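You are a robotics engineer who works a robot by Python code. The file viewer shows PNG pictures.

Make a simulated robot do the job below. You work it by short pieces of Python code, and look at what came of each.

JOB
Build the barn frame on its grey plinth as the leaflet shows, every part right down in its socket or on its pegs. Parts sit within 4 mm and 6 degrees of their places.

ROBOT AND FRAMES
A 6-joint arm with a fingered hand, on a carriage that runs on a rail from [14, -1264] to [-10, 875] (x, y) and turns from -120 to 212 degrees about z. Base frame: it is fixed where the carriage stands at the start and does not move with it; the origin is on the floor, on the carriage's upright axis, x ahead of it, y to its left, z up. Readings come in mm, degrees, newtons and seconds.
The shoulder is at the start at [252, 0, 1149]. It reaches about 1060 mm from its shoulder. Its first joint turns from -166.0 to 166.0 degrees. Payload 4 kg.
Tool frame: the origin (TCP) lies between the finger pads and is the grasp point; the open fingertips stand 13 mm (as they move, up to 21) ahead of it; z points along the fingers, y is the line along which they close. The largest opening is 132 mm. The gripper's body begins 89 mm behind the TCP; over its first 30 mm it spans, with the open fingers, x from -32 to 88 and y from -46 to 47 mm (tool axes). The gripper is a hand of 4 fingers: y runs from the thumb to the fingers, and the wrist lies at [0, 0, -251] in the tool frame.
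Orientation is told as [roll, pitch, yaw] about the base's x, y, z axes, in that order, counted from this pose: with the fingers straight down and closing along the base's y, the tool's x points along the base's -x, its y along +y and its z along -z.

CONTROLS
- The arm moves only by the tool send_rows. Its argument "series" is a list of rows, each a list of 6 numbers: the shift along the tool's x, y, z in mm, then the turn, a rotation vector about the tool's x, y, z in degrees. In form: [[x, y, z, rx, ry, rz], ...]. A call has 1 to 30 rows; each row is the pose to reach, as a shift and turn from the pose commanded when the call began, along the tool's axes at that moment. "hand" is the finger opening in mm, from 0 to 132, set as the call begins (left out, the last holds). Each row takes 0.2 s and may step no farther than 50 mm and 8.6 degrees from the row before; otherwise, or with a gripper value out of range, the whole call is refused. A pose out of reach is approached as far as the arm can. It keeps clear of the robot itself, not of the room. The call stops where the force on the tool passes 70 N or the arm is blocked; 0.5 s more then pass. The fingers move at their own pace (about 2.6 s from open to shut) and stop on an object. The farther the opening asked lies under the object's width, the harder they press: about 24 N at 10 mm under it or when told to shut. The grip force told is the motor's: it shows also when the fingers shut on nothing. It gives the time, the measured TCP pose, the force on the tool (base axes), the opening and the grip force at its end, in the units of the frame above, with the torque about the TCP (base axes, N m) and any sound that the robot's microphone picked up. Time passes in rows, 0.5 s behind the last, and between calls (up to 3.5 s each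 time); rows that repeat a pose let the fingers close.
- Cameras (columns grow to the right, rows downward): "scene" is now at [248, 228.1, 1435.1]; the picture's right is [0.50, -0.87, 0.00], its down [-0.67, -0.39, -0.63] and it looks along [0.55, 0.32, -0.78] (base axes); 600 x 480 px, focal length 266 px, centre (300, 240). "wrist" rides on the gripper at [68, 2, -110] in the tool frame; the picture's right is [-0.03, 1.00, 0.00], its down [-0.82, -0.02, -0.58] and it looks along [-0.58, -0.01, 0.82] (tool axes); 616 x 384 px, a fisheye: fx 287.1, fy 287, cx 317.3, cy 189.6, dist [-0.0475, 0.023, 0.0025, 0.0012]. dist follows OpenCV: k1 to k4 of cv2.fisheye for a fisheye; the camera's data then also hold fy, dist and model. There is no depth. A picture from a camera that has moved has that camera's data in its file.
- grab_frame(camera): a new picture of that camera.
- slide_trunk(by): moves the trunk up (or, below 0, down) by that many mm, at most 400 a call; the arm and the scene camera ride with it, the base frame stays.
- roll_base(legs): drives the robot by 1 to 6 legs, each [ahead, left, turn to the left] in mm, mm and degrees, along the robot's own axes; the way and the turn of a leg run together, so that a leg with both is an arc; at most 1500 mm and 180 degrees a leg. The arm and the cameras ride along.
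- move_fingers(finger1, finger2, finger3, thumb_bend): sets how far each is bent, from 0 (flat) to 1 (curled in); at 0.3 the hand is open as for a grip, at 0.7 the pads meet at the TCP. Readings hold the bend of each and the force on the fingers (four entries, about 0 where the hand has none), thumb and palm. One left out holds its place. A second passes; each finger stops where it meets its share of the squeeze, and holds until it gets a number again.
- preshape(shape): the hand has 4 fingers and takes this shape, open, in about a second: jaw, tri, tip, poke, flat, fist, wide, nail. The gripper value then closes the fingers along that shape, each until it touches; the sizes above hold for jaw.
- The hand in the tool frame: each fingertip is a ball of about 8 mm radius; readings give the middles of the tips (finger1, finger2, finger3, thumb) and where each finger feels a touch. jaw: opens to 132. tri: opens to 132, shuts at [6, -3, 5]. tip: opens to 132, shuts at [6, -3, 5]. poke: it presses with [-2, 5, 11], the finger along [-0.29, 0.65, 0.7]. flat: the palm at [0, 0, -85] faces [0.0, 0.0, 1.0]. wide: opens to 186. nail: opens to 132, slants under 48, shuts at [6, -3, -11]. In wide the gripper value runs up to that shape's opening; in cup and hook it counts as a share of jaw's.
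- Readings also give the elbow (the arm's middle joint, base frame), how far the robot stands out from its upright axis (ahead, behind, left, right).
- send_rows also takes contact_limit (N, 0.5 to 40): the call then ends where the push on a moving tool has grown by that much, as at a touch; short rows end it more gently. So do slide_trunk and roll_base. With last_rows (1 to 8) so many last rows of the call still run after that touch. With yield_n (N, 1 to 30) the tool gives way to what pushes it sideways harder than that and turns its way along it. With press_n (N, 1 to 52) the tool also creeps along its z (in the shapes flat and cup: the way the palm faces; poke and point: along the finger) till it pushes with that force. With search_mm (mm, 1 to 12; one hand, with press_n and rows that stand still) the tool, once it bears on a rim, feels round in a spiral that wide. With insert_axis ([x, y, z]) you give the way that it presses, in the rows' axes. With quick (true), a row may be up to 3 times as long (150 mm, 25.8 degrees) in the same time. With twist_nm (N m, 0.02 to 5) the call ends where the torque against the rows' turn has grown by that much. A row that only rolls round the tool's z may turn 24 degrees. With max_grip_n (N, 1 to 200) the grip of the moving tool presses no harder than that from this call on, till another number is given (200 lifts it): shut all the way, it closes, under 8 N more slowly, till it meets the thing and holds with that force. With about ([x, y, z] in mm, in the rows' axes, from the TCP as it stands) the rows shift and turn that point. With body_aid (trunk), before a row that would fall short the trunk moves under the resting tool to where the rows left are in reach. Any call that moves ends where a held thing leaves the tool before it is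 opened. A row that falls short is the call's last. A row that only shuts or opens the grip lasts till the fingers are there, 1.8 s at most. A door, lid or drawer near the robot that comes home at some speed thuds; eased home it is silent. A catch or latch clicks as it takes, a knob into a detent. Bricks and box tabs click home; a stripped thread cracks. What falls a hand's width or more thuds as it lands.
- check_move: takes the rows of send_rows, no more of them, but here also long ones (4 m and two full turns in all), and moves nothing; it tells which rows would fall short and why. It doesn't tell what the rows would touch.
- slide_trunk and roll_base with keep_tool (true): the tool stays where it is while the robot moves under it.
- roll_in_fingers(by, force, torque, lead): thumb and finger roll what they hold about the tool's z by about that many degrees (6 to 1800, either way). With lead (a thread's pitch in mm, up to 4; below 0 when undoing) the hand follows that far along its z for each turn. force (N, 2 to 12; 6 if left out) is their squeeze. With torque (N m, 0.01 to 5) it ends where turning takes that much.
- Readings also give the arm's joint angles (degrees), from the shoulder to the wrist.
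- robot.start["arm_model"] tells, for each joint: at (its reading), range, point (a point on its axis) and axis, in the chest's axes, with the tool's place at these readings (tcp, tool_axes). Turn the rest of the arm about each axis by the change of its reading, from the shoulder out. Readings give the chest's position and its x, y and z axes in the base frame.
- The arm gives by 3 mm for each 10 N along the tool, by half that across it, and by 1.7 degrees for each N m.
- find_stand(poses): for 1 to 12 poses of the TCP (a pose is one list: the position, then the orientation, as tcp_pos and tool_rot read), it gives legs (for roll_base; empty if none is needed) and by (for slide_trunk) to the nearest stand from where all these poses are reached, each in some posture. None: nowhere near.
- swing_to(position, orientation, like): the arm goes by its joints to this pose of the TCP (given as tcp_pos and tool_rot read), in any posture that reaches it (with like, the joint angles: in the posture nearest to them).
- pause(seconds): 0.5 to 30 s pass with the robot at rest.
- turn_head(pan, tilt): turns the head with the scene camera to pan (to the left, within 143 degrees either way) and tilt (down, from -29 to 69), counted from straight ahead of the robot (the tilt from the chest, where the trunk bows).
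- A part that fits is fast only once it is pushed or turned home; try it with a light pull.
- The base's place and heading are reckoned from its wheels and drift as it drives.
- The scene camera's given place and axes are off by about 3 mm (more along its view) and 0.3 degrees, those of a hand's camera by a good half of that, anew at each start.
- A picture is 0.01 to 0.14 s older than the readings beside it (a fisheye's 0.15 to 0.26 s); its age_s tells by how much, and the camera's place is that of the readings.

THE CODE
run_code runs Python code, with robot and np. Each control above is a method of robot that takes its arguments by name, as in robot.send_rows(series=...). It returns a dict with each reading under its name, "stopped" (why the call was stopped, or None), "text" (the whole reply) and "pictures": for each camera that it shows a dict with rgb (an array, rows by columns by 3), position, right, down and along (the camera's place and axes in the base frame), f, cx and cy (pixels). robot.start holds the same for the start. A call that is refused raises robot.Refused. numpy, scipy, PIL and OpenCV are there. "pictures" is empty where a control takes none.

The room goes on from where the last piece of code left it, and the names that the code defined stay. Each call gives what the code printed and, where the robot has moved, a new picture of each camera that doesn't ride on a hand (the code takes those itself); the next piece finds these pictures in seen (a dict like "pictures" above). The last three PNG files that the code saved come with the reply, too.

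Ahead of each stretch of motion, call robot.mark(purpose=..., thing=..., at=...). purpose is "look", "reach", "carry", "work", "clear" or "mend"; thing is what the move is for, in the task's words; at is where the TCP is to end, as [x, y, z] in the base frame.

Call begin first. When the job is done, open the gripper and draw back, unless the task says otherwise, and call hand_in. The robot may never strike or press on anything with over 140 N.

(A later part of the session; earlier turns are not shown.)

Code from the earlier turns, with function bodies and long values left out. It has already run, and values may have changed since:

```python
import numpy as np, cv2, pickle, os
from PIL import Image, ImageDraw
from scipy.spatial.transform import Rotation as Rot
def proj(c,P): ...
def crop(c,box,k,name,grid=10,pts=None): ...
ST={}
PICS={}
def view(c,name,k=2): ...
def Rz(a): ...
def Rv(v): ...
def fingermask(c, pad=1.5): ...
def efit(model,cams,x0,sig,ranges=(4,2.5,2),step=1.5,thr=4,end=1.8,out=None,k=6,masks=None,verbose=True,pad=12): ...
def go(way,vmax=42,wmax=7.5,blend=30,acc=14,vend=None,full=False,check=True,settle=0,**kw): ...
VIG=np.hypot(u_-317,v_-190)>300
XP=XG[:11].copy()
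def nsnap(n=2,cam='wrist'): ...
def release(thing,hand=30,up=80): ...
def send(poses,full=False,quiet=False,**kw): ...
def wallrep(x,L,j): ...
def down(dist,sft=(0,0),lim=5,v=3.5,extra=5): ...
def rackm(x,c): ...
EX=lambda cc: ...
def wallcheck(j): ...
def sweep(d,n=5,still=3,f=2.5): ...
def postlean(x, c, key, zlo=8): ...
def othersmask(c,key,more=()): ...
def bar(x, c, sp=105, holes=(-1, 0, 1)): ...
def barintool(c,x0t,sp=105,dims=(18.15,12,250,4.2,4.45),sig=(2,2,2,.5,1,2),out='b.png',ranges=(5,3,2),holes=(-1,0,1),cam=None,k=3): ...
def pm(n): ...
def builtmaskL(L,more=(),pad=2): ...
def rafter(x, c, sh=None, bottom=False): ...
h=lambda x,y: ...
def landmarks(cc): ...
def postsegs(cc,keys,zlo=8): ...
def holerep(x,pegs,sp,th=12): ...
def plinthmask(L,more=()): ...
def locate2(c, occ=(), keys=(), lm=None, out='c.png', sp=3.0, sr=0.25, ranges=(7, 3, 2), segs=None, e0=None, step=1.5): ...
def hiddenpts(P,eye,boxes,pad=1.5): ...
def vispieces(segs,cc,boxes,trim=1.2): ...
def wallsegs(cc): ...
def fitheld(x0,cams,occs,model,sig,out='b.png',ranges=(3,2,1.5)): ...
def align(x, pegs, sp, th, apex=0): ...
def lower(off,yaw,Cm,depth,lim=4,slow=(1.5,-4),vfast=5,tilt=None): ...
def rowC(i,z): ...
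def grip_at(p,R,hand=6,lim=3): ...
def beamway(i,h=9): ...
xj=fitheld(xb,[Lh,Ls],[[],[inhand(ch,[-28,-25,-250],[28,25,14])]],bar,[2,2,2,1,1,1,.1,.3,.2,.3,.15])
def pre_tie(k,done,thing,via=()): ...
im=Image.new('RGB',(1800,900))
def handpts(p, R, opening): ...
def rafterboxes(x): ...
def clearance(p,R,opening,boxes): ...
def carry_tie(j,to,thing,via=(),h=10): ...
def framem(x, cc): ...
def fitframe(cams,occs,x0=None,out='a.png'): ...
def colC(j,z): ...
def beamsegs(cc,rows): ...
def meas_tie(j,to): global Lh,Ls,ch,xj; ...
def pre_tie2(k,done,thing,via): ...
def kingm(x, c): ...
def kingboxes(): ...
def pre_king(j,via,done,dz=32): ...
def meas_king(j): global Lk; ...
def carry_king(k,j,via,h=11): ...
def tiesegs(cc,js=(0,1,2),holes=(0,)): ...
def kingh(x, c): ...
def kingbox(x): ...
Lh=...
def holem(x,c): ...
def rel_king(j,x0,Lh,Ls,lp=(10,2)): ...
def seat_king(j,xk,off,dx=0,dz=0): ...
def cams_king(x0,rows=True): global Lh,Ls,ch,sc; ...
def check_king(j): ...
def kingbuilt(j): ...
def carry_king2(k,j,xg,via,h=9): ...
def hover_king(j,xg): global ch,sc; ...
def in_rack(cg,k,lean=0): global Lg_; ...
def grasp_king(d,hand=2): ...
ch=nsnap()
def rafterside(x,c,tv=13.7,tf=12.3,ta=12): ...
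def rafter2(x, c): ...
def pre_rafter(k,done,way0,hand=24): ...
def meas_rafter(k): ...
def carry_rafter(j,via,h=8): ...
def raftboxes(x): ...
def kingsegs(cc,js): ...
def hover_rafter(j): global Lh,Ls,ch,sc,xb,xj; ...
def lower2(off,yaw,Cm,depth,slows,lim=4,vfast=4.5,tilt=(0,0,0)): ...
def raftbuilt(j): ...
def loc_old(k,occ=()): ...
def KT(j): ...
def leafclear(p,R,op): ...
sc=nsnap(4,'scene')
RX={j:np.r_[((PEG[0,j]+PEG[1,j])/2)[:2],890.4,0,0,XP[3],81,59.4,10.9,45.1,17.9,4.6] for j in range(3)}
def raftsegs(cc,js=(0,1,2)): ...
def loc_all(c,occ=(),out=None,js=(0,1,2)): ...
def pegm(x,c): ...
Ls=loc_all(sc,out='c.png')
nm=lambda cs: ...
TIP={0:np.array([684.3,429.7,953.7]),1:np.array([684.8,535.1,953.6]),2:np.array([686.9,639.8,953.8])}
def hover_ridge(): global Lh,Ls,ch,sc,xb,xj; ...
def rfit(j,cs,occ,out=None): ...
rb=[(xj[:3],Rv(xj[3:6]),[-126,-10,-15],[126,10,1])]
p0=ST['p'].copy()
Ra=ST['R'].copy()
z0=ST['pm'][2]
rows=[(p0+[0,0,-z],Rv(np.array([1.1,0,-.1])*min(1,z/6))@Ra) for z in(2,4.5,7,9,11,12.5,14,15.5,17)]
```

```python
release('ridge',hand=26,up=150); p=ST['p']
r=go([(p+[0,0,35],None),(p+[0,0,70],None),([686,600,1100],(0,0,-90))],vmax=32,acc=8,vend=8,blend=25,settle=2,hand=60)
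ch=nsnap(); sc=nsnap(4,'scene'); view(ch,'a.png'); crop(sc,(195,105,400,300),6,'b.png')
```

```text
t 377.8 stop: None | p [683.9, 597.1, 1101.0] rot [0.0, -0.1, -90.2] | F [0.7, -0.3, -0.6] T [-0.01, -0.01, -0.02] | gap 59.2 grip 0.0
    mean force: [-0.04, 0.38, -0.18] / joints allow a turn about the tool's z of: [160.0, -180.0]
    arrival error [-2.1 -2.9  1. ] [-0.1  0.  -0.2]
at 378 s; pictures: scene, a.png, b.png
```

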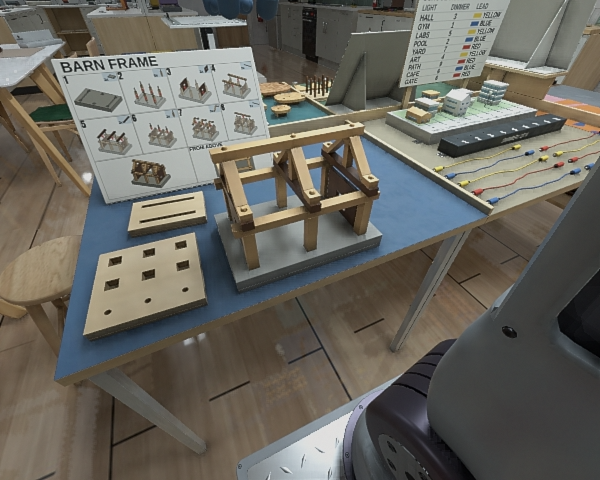

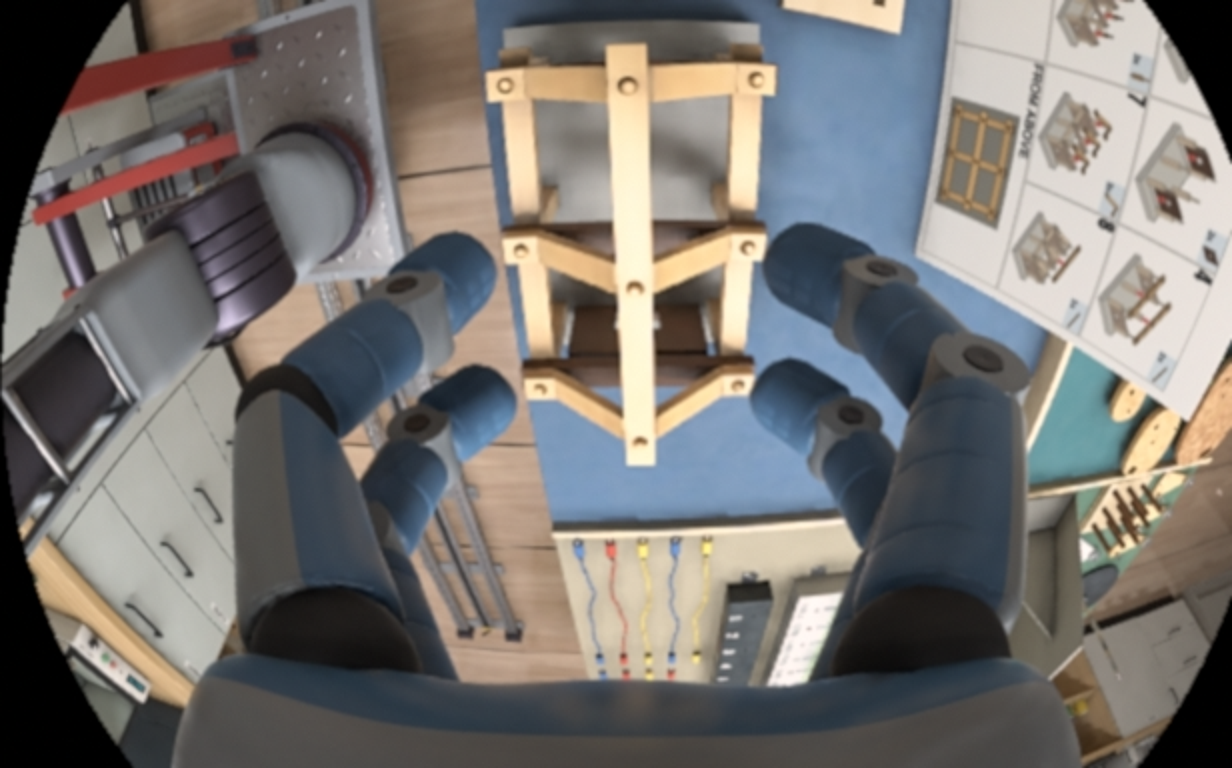

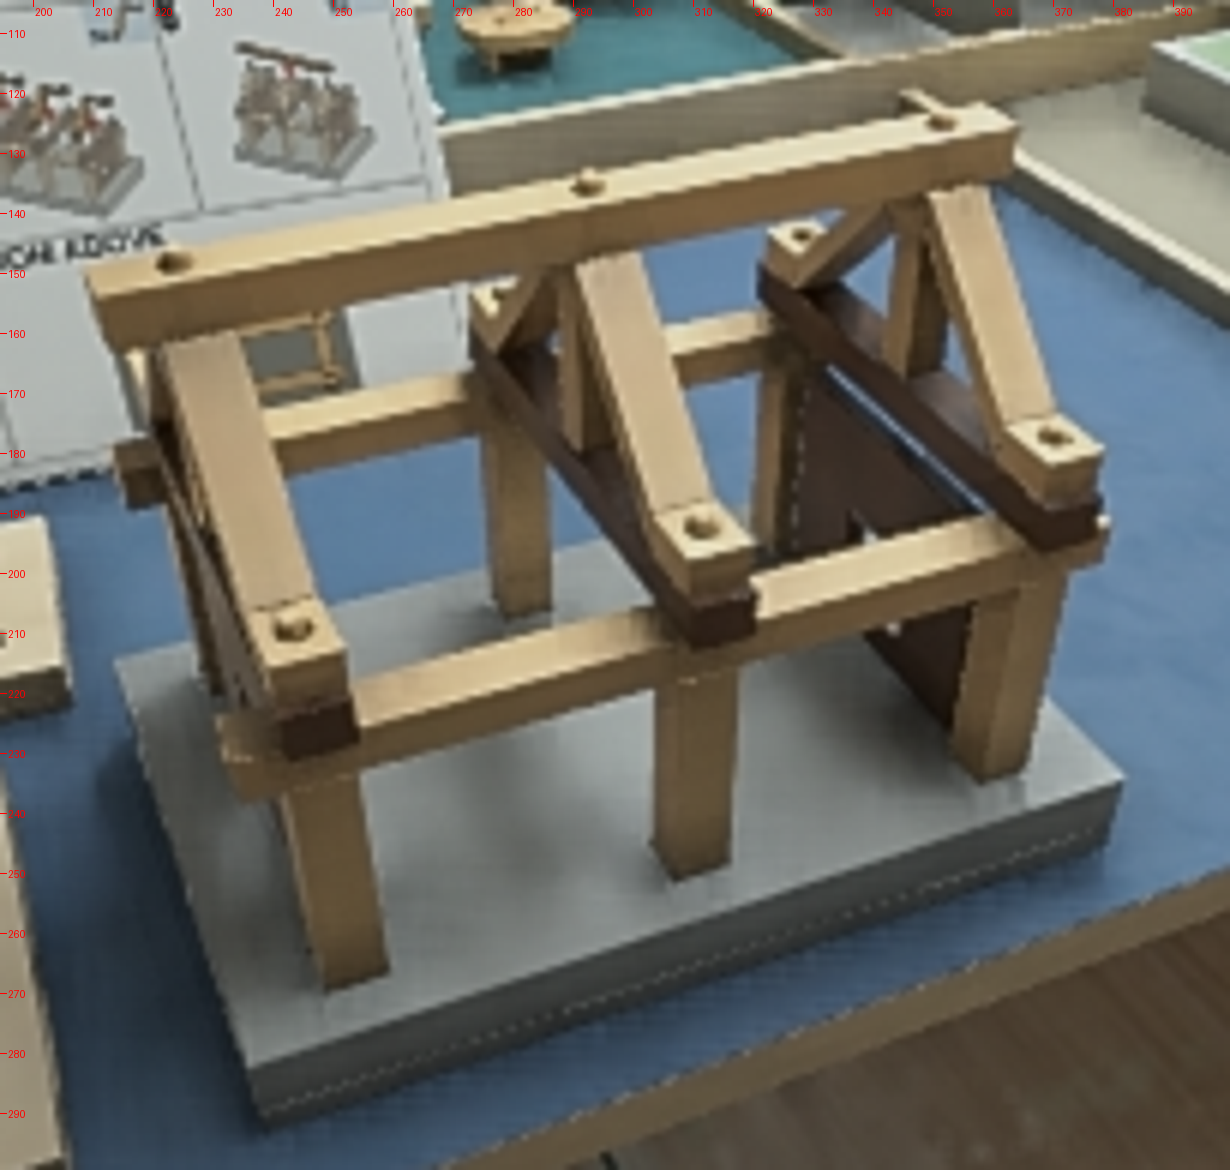

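```python
RG=np.r_[XP[:2],949.25,0,0,XP[3]-90,18.1,14,250.2,4.4,4.5]; rb=[(RG[:3],Rv(RG[3:6]),[-126,-10,-14],[126,10,1])]
Lh=loc_all(ch,rb,out='c.png'); Ls=loc_all(sc,rb)
x=efit(lambda x,c:bar(x,c,105),[Lh,Ls],RG,[2,2,2,1,1,1,.1,.2,.3,.3,.3],ranges=(3,2,1.5),step=1,thr=3,masks=[fingermask(ch)|VIG,np.zeros((480,600),bool)])
print('ridge off',x[:3]-RG[:3],Rot.from_matrix(Rv(x[3:6])@Rv(RG[3:6]).T).as_rotvec(degrees=True))
for j in range(3):
    x=rfit(j,[Lh,Ls],rb+[b for jj in range(3) if jj!=j for b in rafterboxes(RX[jj])]); print('rafter',j,x[:3]-colC(j,890.25),x[3:6]-[0,0,XP[3]])
im=Image.fromarray(PICS['w84' if 'w84' in PICS else 'w82']['rgb']).crop((270,240,370,300)).rotate(180).resize((1000,600),Image.BICUBIC); im.save('a.png')
crop(ch,(230,0,400,245),4,'b.png')
```

```text
fit [ 0.79  0.45 -1.39  0.04  0.12  0.28] +- [0.25 0.15 0.08 0.02 0.03 0.03] n 1354 med 0.30 inl 0.77
   correction [0.79 0.41 1.4 ] [ 0.04 -0.26 -0.16]
fit [ 1.83 -3.58  0.77 -0.06 -0.29  0.08] +- [0.12 0.15 0.08 0.02 0.02 0.01] n 2397 med 0.16 inl 0.94
   correction [ 1.99 -2.91  2.08] [ 0.26 -0.05  0.16]
fit [685.45 535.5  949.53   0.83  -0.81 -89.89  18.3   13.74 250.08   4.54   4.51] +- [0.02 0.06 0.03 0.17 0.17 0.02 0.04 0.06 0.14 0.07 0.09] n 1035 med 0.14 inl 0.96
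ridge off [-0.96  0.11  0.28] [ 0.01 -1.04  0.58]
fit [685.68 429.79 890.52  -0.59  -0.31  -0.32] +- [0.1  0.15 0.16 0.16 0.13 0.14] n 353 med 0.13 inl 0.96
rafter 0 [ 0.13 -0.61  0.27] [-0.59 -0.31  0.15]
fit [685.6  535.26 890.61   0.2   -0.34  -0.65] +- [0.08 0.09 0.15 0.13 0.11 0.07] n 403 med 0.15 inl 0.98
rafter 1 [-0.81 -0.13  0.36] [ 0.2  -0.34 -0.18]
fit [686.62 639.99 890.41   0.09  -0.09  -0.41] +- [0.05 0.04 0.12 0.11 0.08 0.03] n 482 med 0.21 inl 0.98
rafter 2 [-0.66 -0.4   0.16] [ 0.09 -0.09  0.07]
Traceback (most recent call last):
  File "code161", line 7, in <module>
    im=Image.fromarray(PICS['w84' if 'w84' in PICS else 'w82']['rgb']).crop((270,240,370,300)).rotate(180).resize((1000,600),Image.BICUBIC); im.save('a.png')
       ~~~~~~~~~~~~~~~^^^^^^^^^^^^^^^^^^^^^^^^^^^^^^^^^^^^^^^^^^^^^^^^
TypeError: Cannot handle this data type: (1, 1, 3), <f4
at 378 s; pictures: c.png
```

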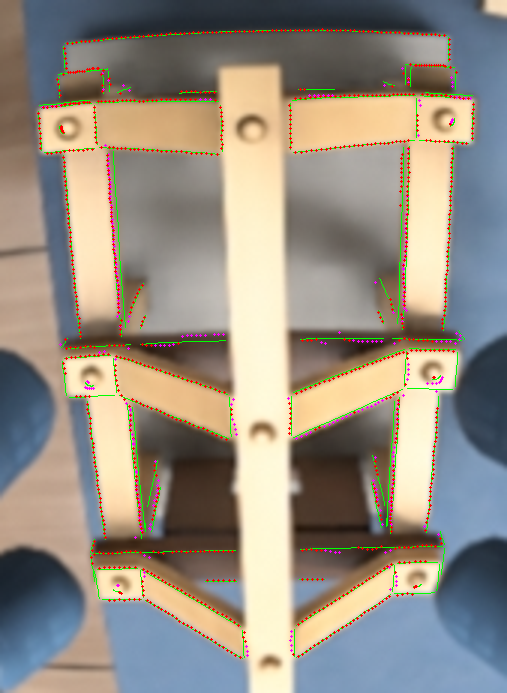

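```python
def pim(k,box,s,rot=180): 
    im=Image.fromarray(np.clip(PICS[k]['rgb'],0,255).astype('uint8')).crop(box).rotate(rot); return im.resize((im.width*s,im.height*s),Image.BICUBIC)
pim('w86',(275,240,365,305),10).save('a.png'); pim('w87',(150,0,560,130),3).save('b.png'); crop(ch,(470,20,616,200),6,'c.png')
```

```text
at 378 s; pictures: a.png, b.png, c.png
```

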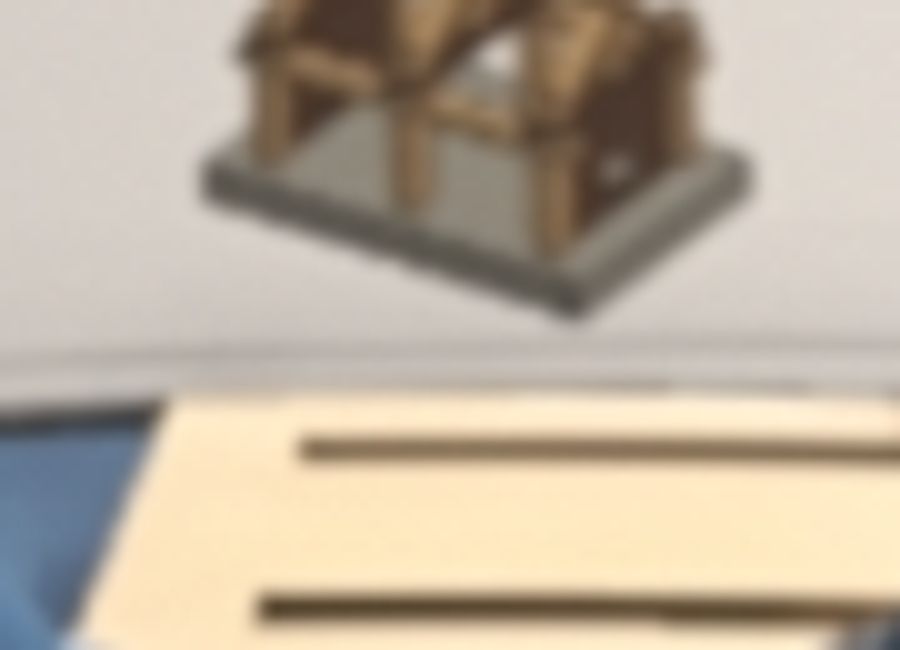

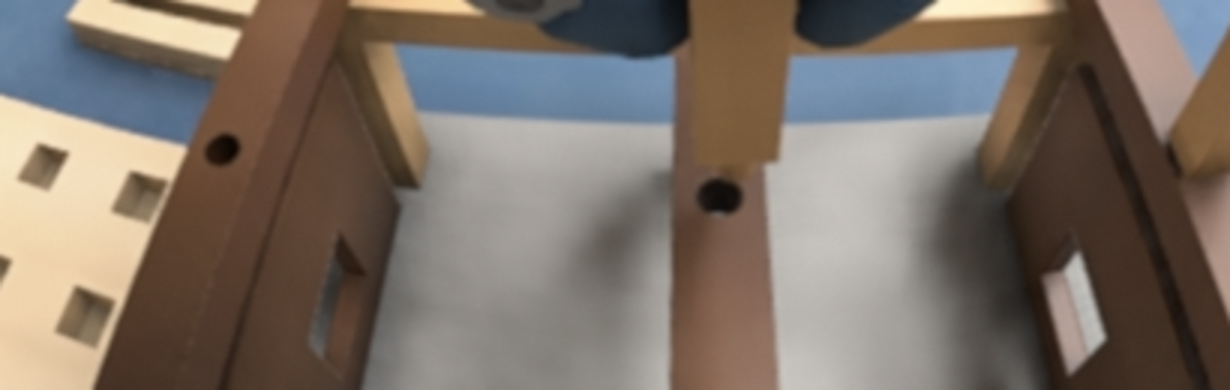

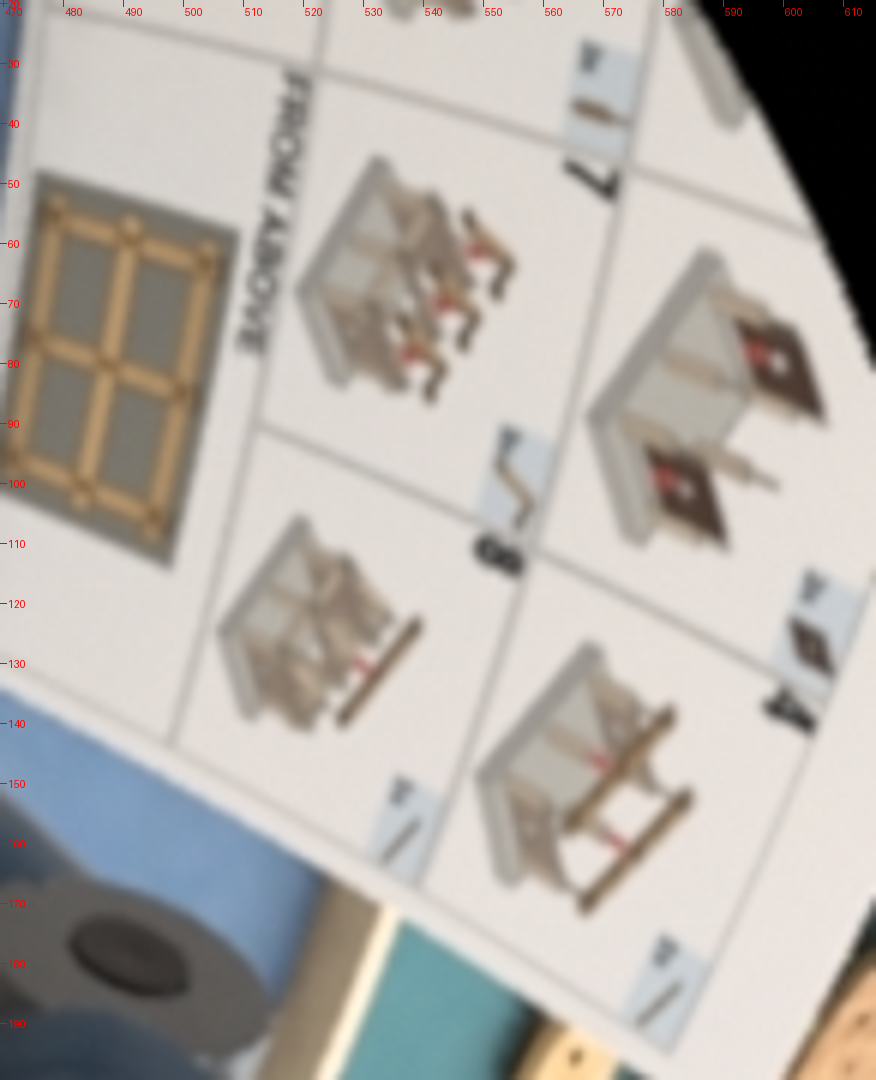

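Request:
hand_in()

```text
Handed in.
```

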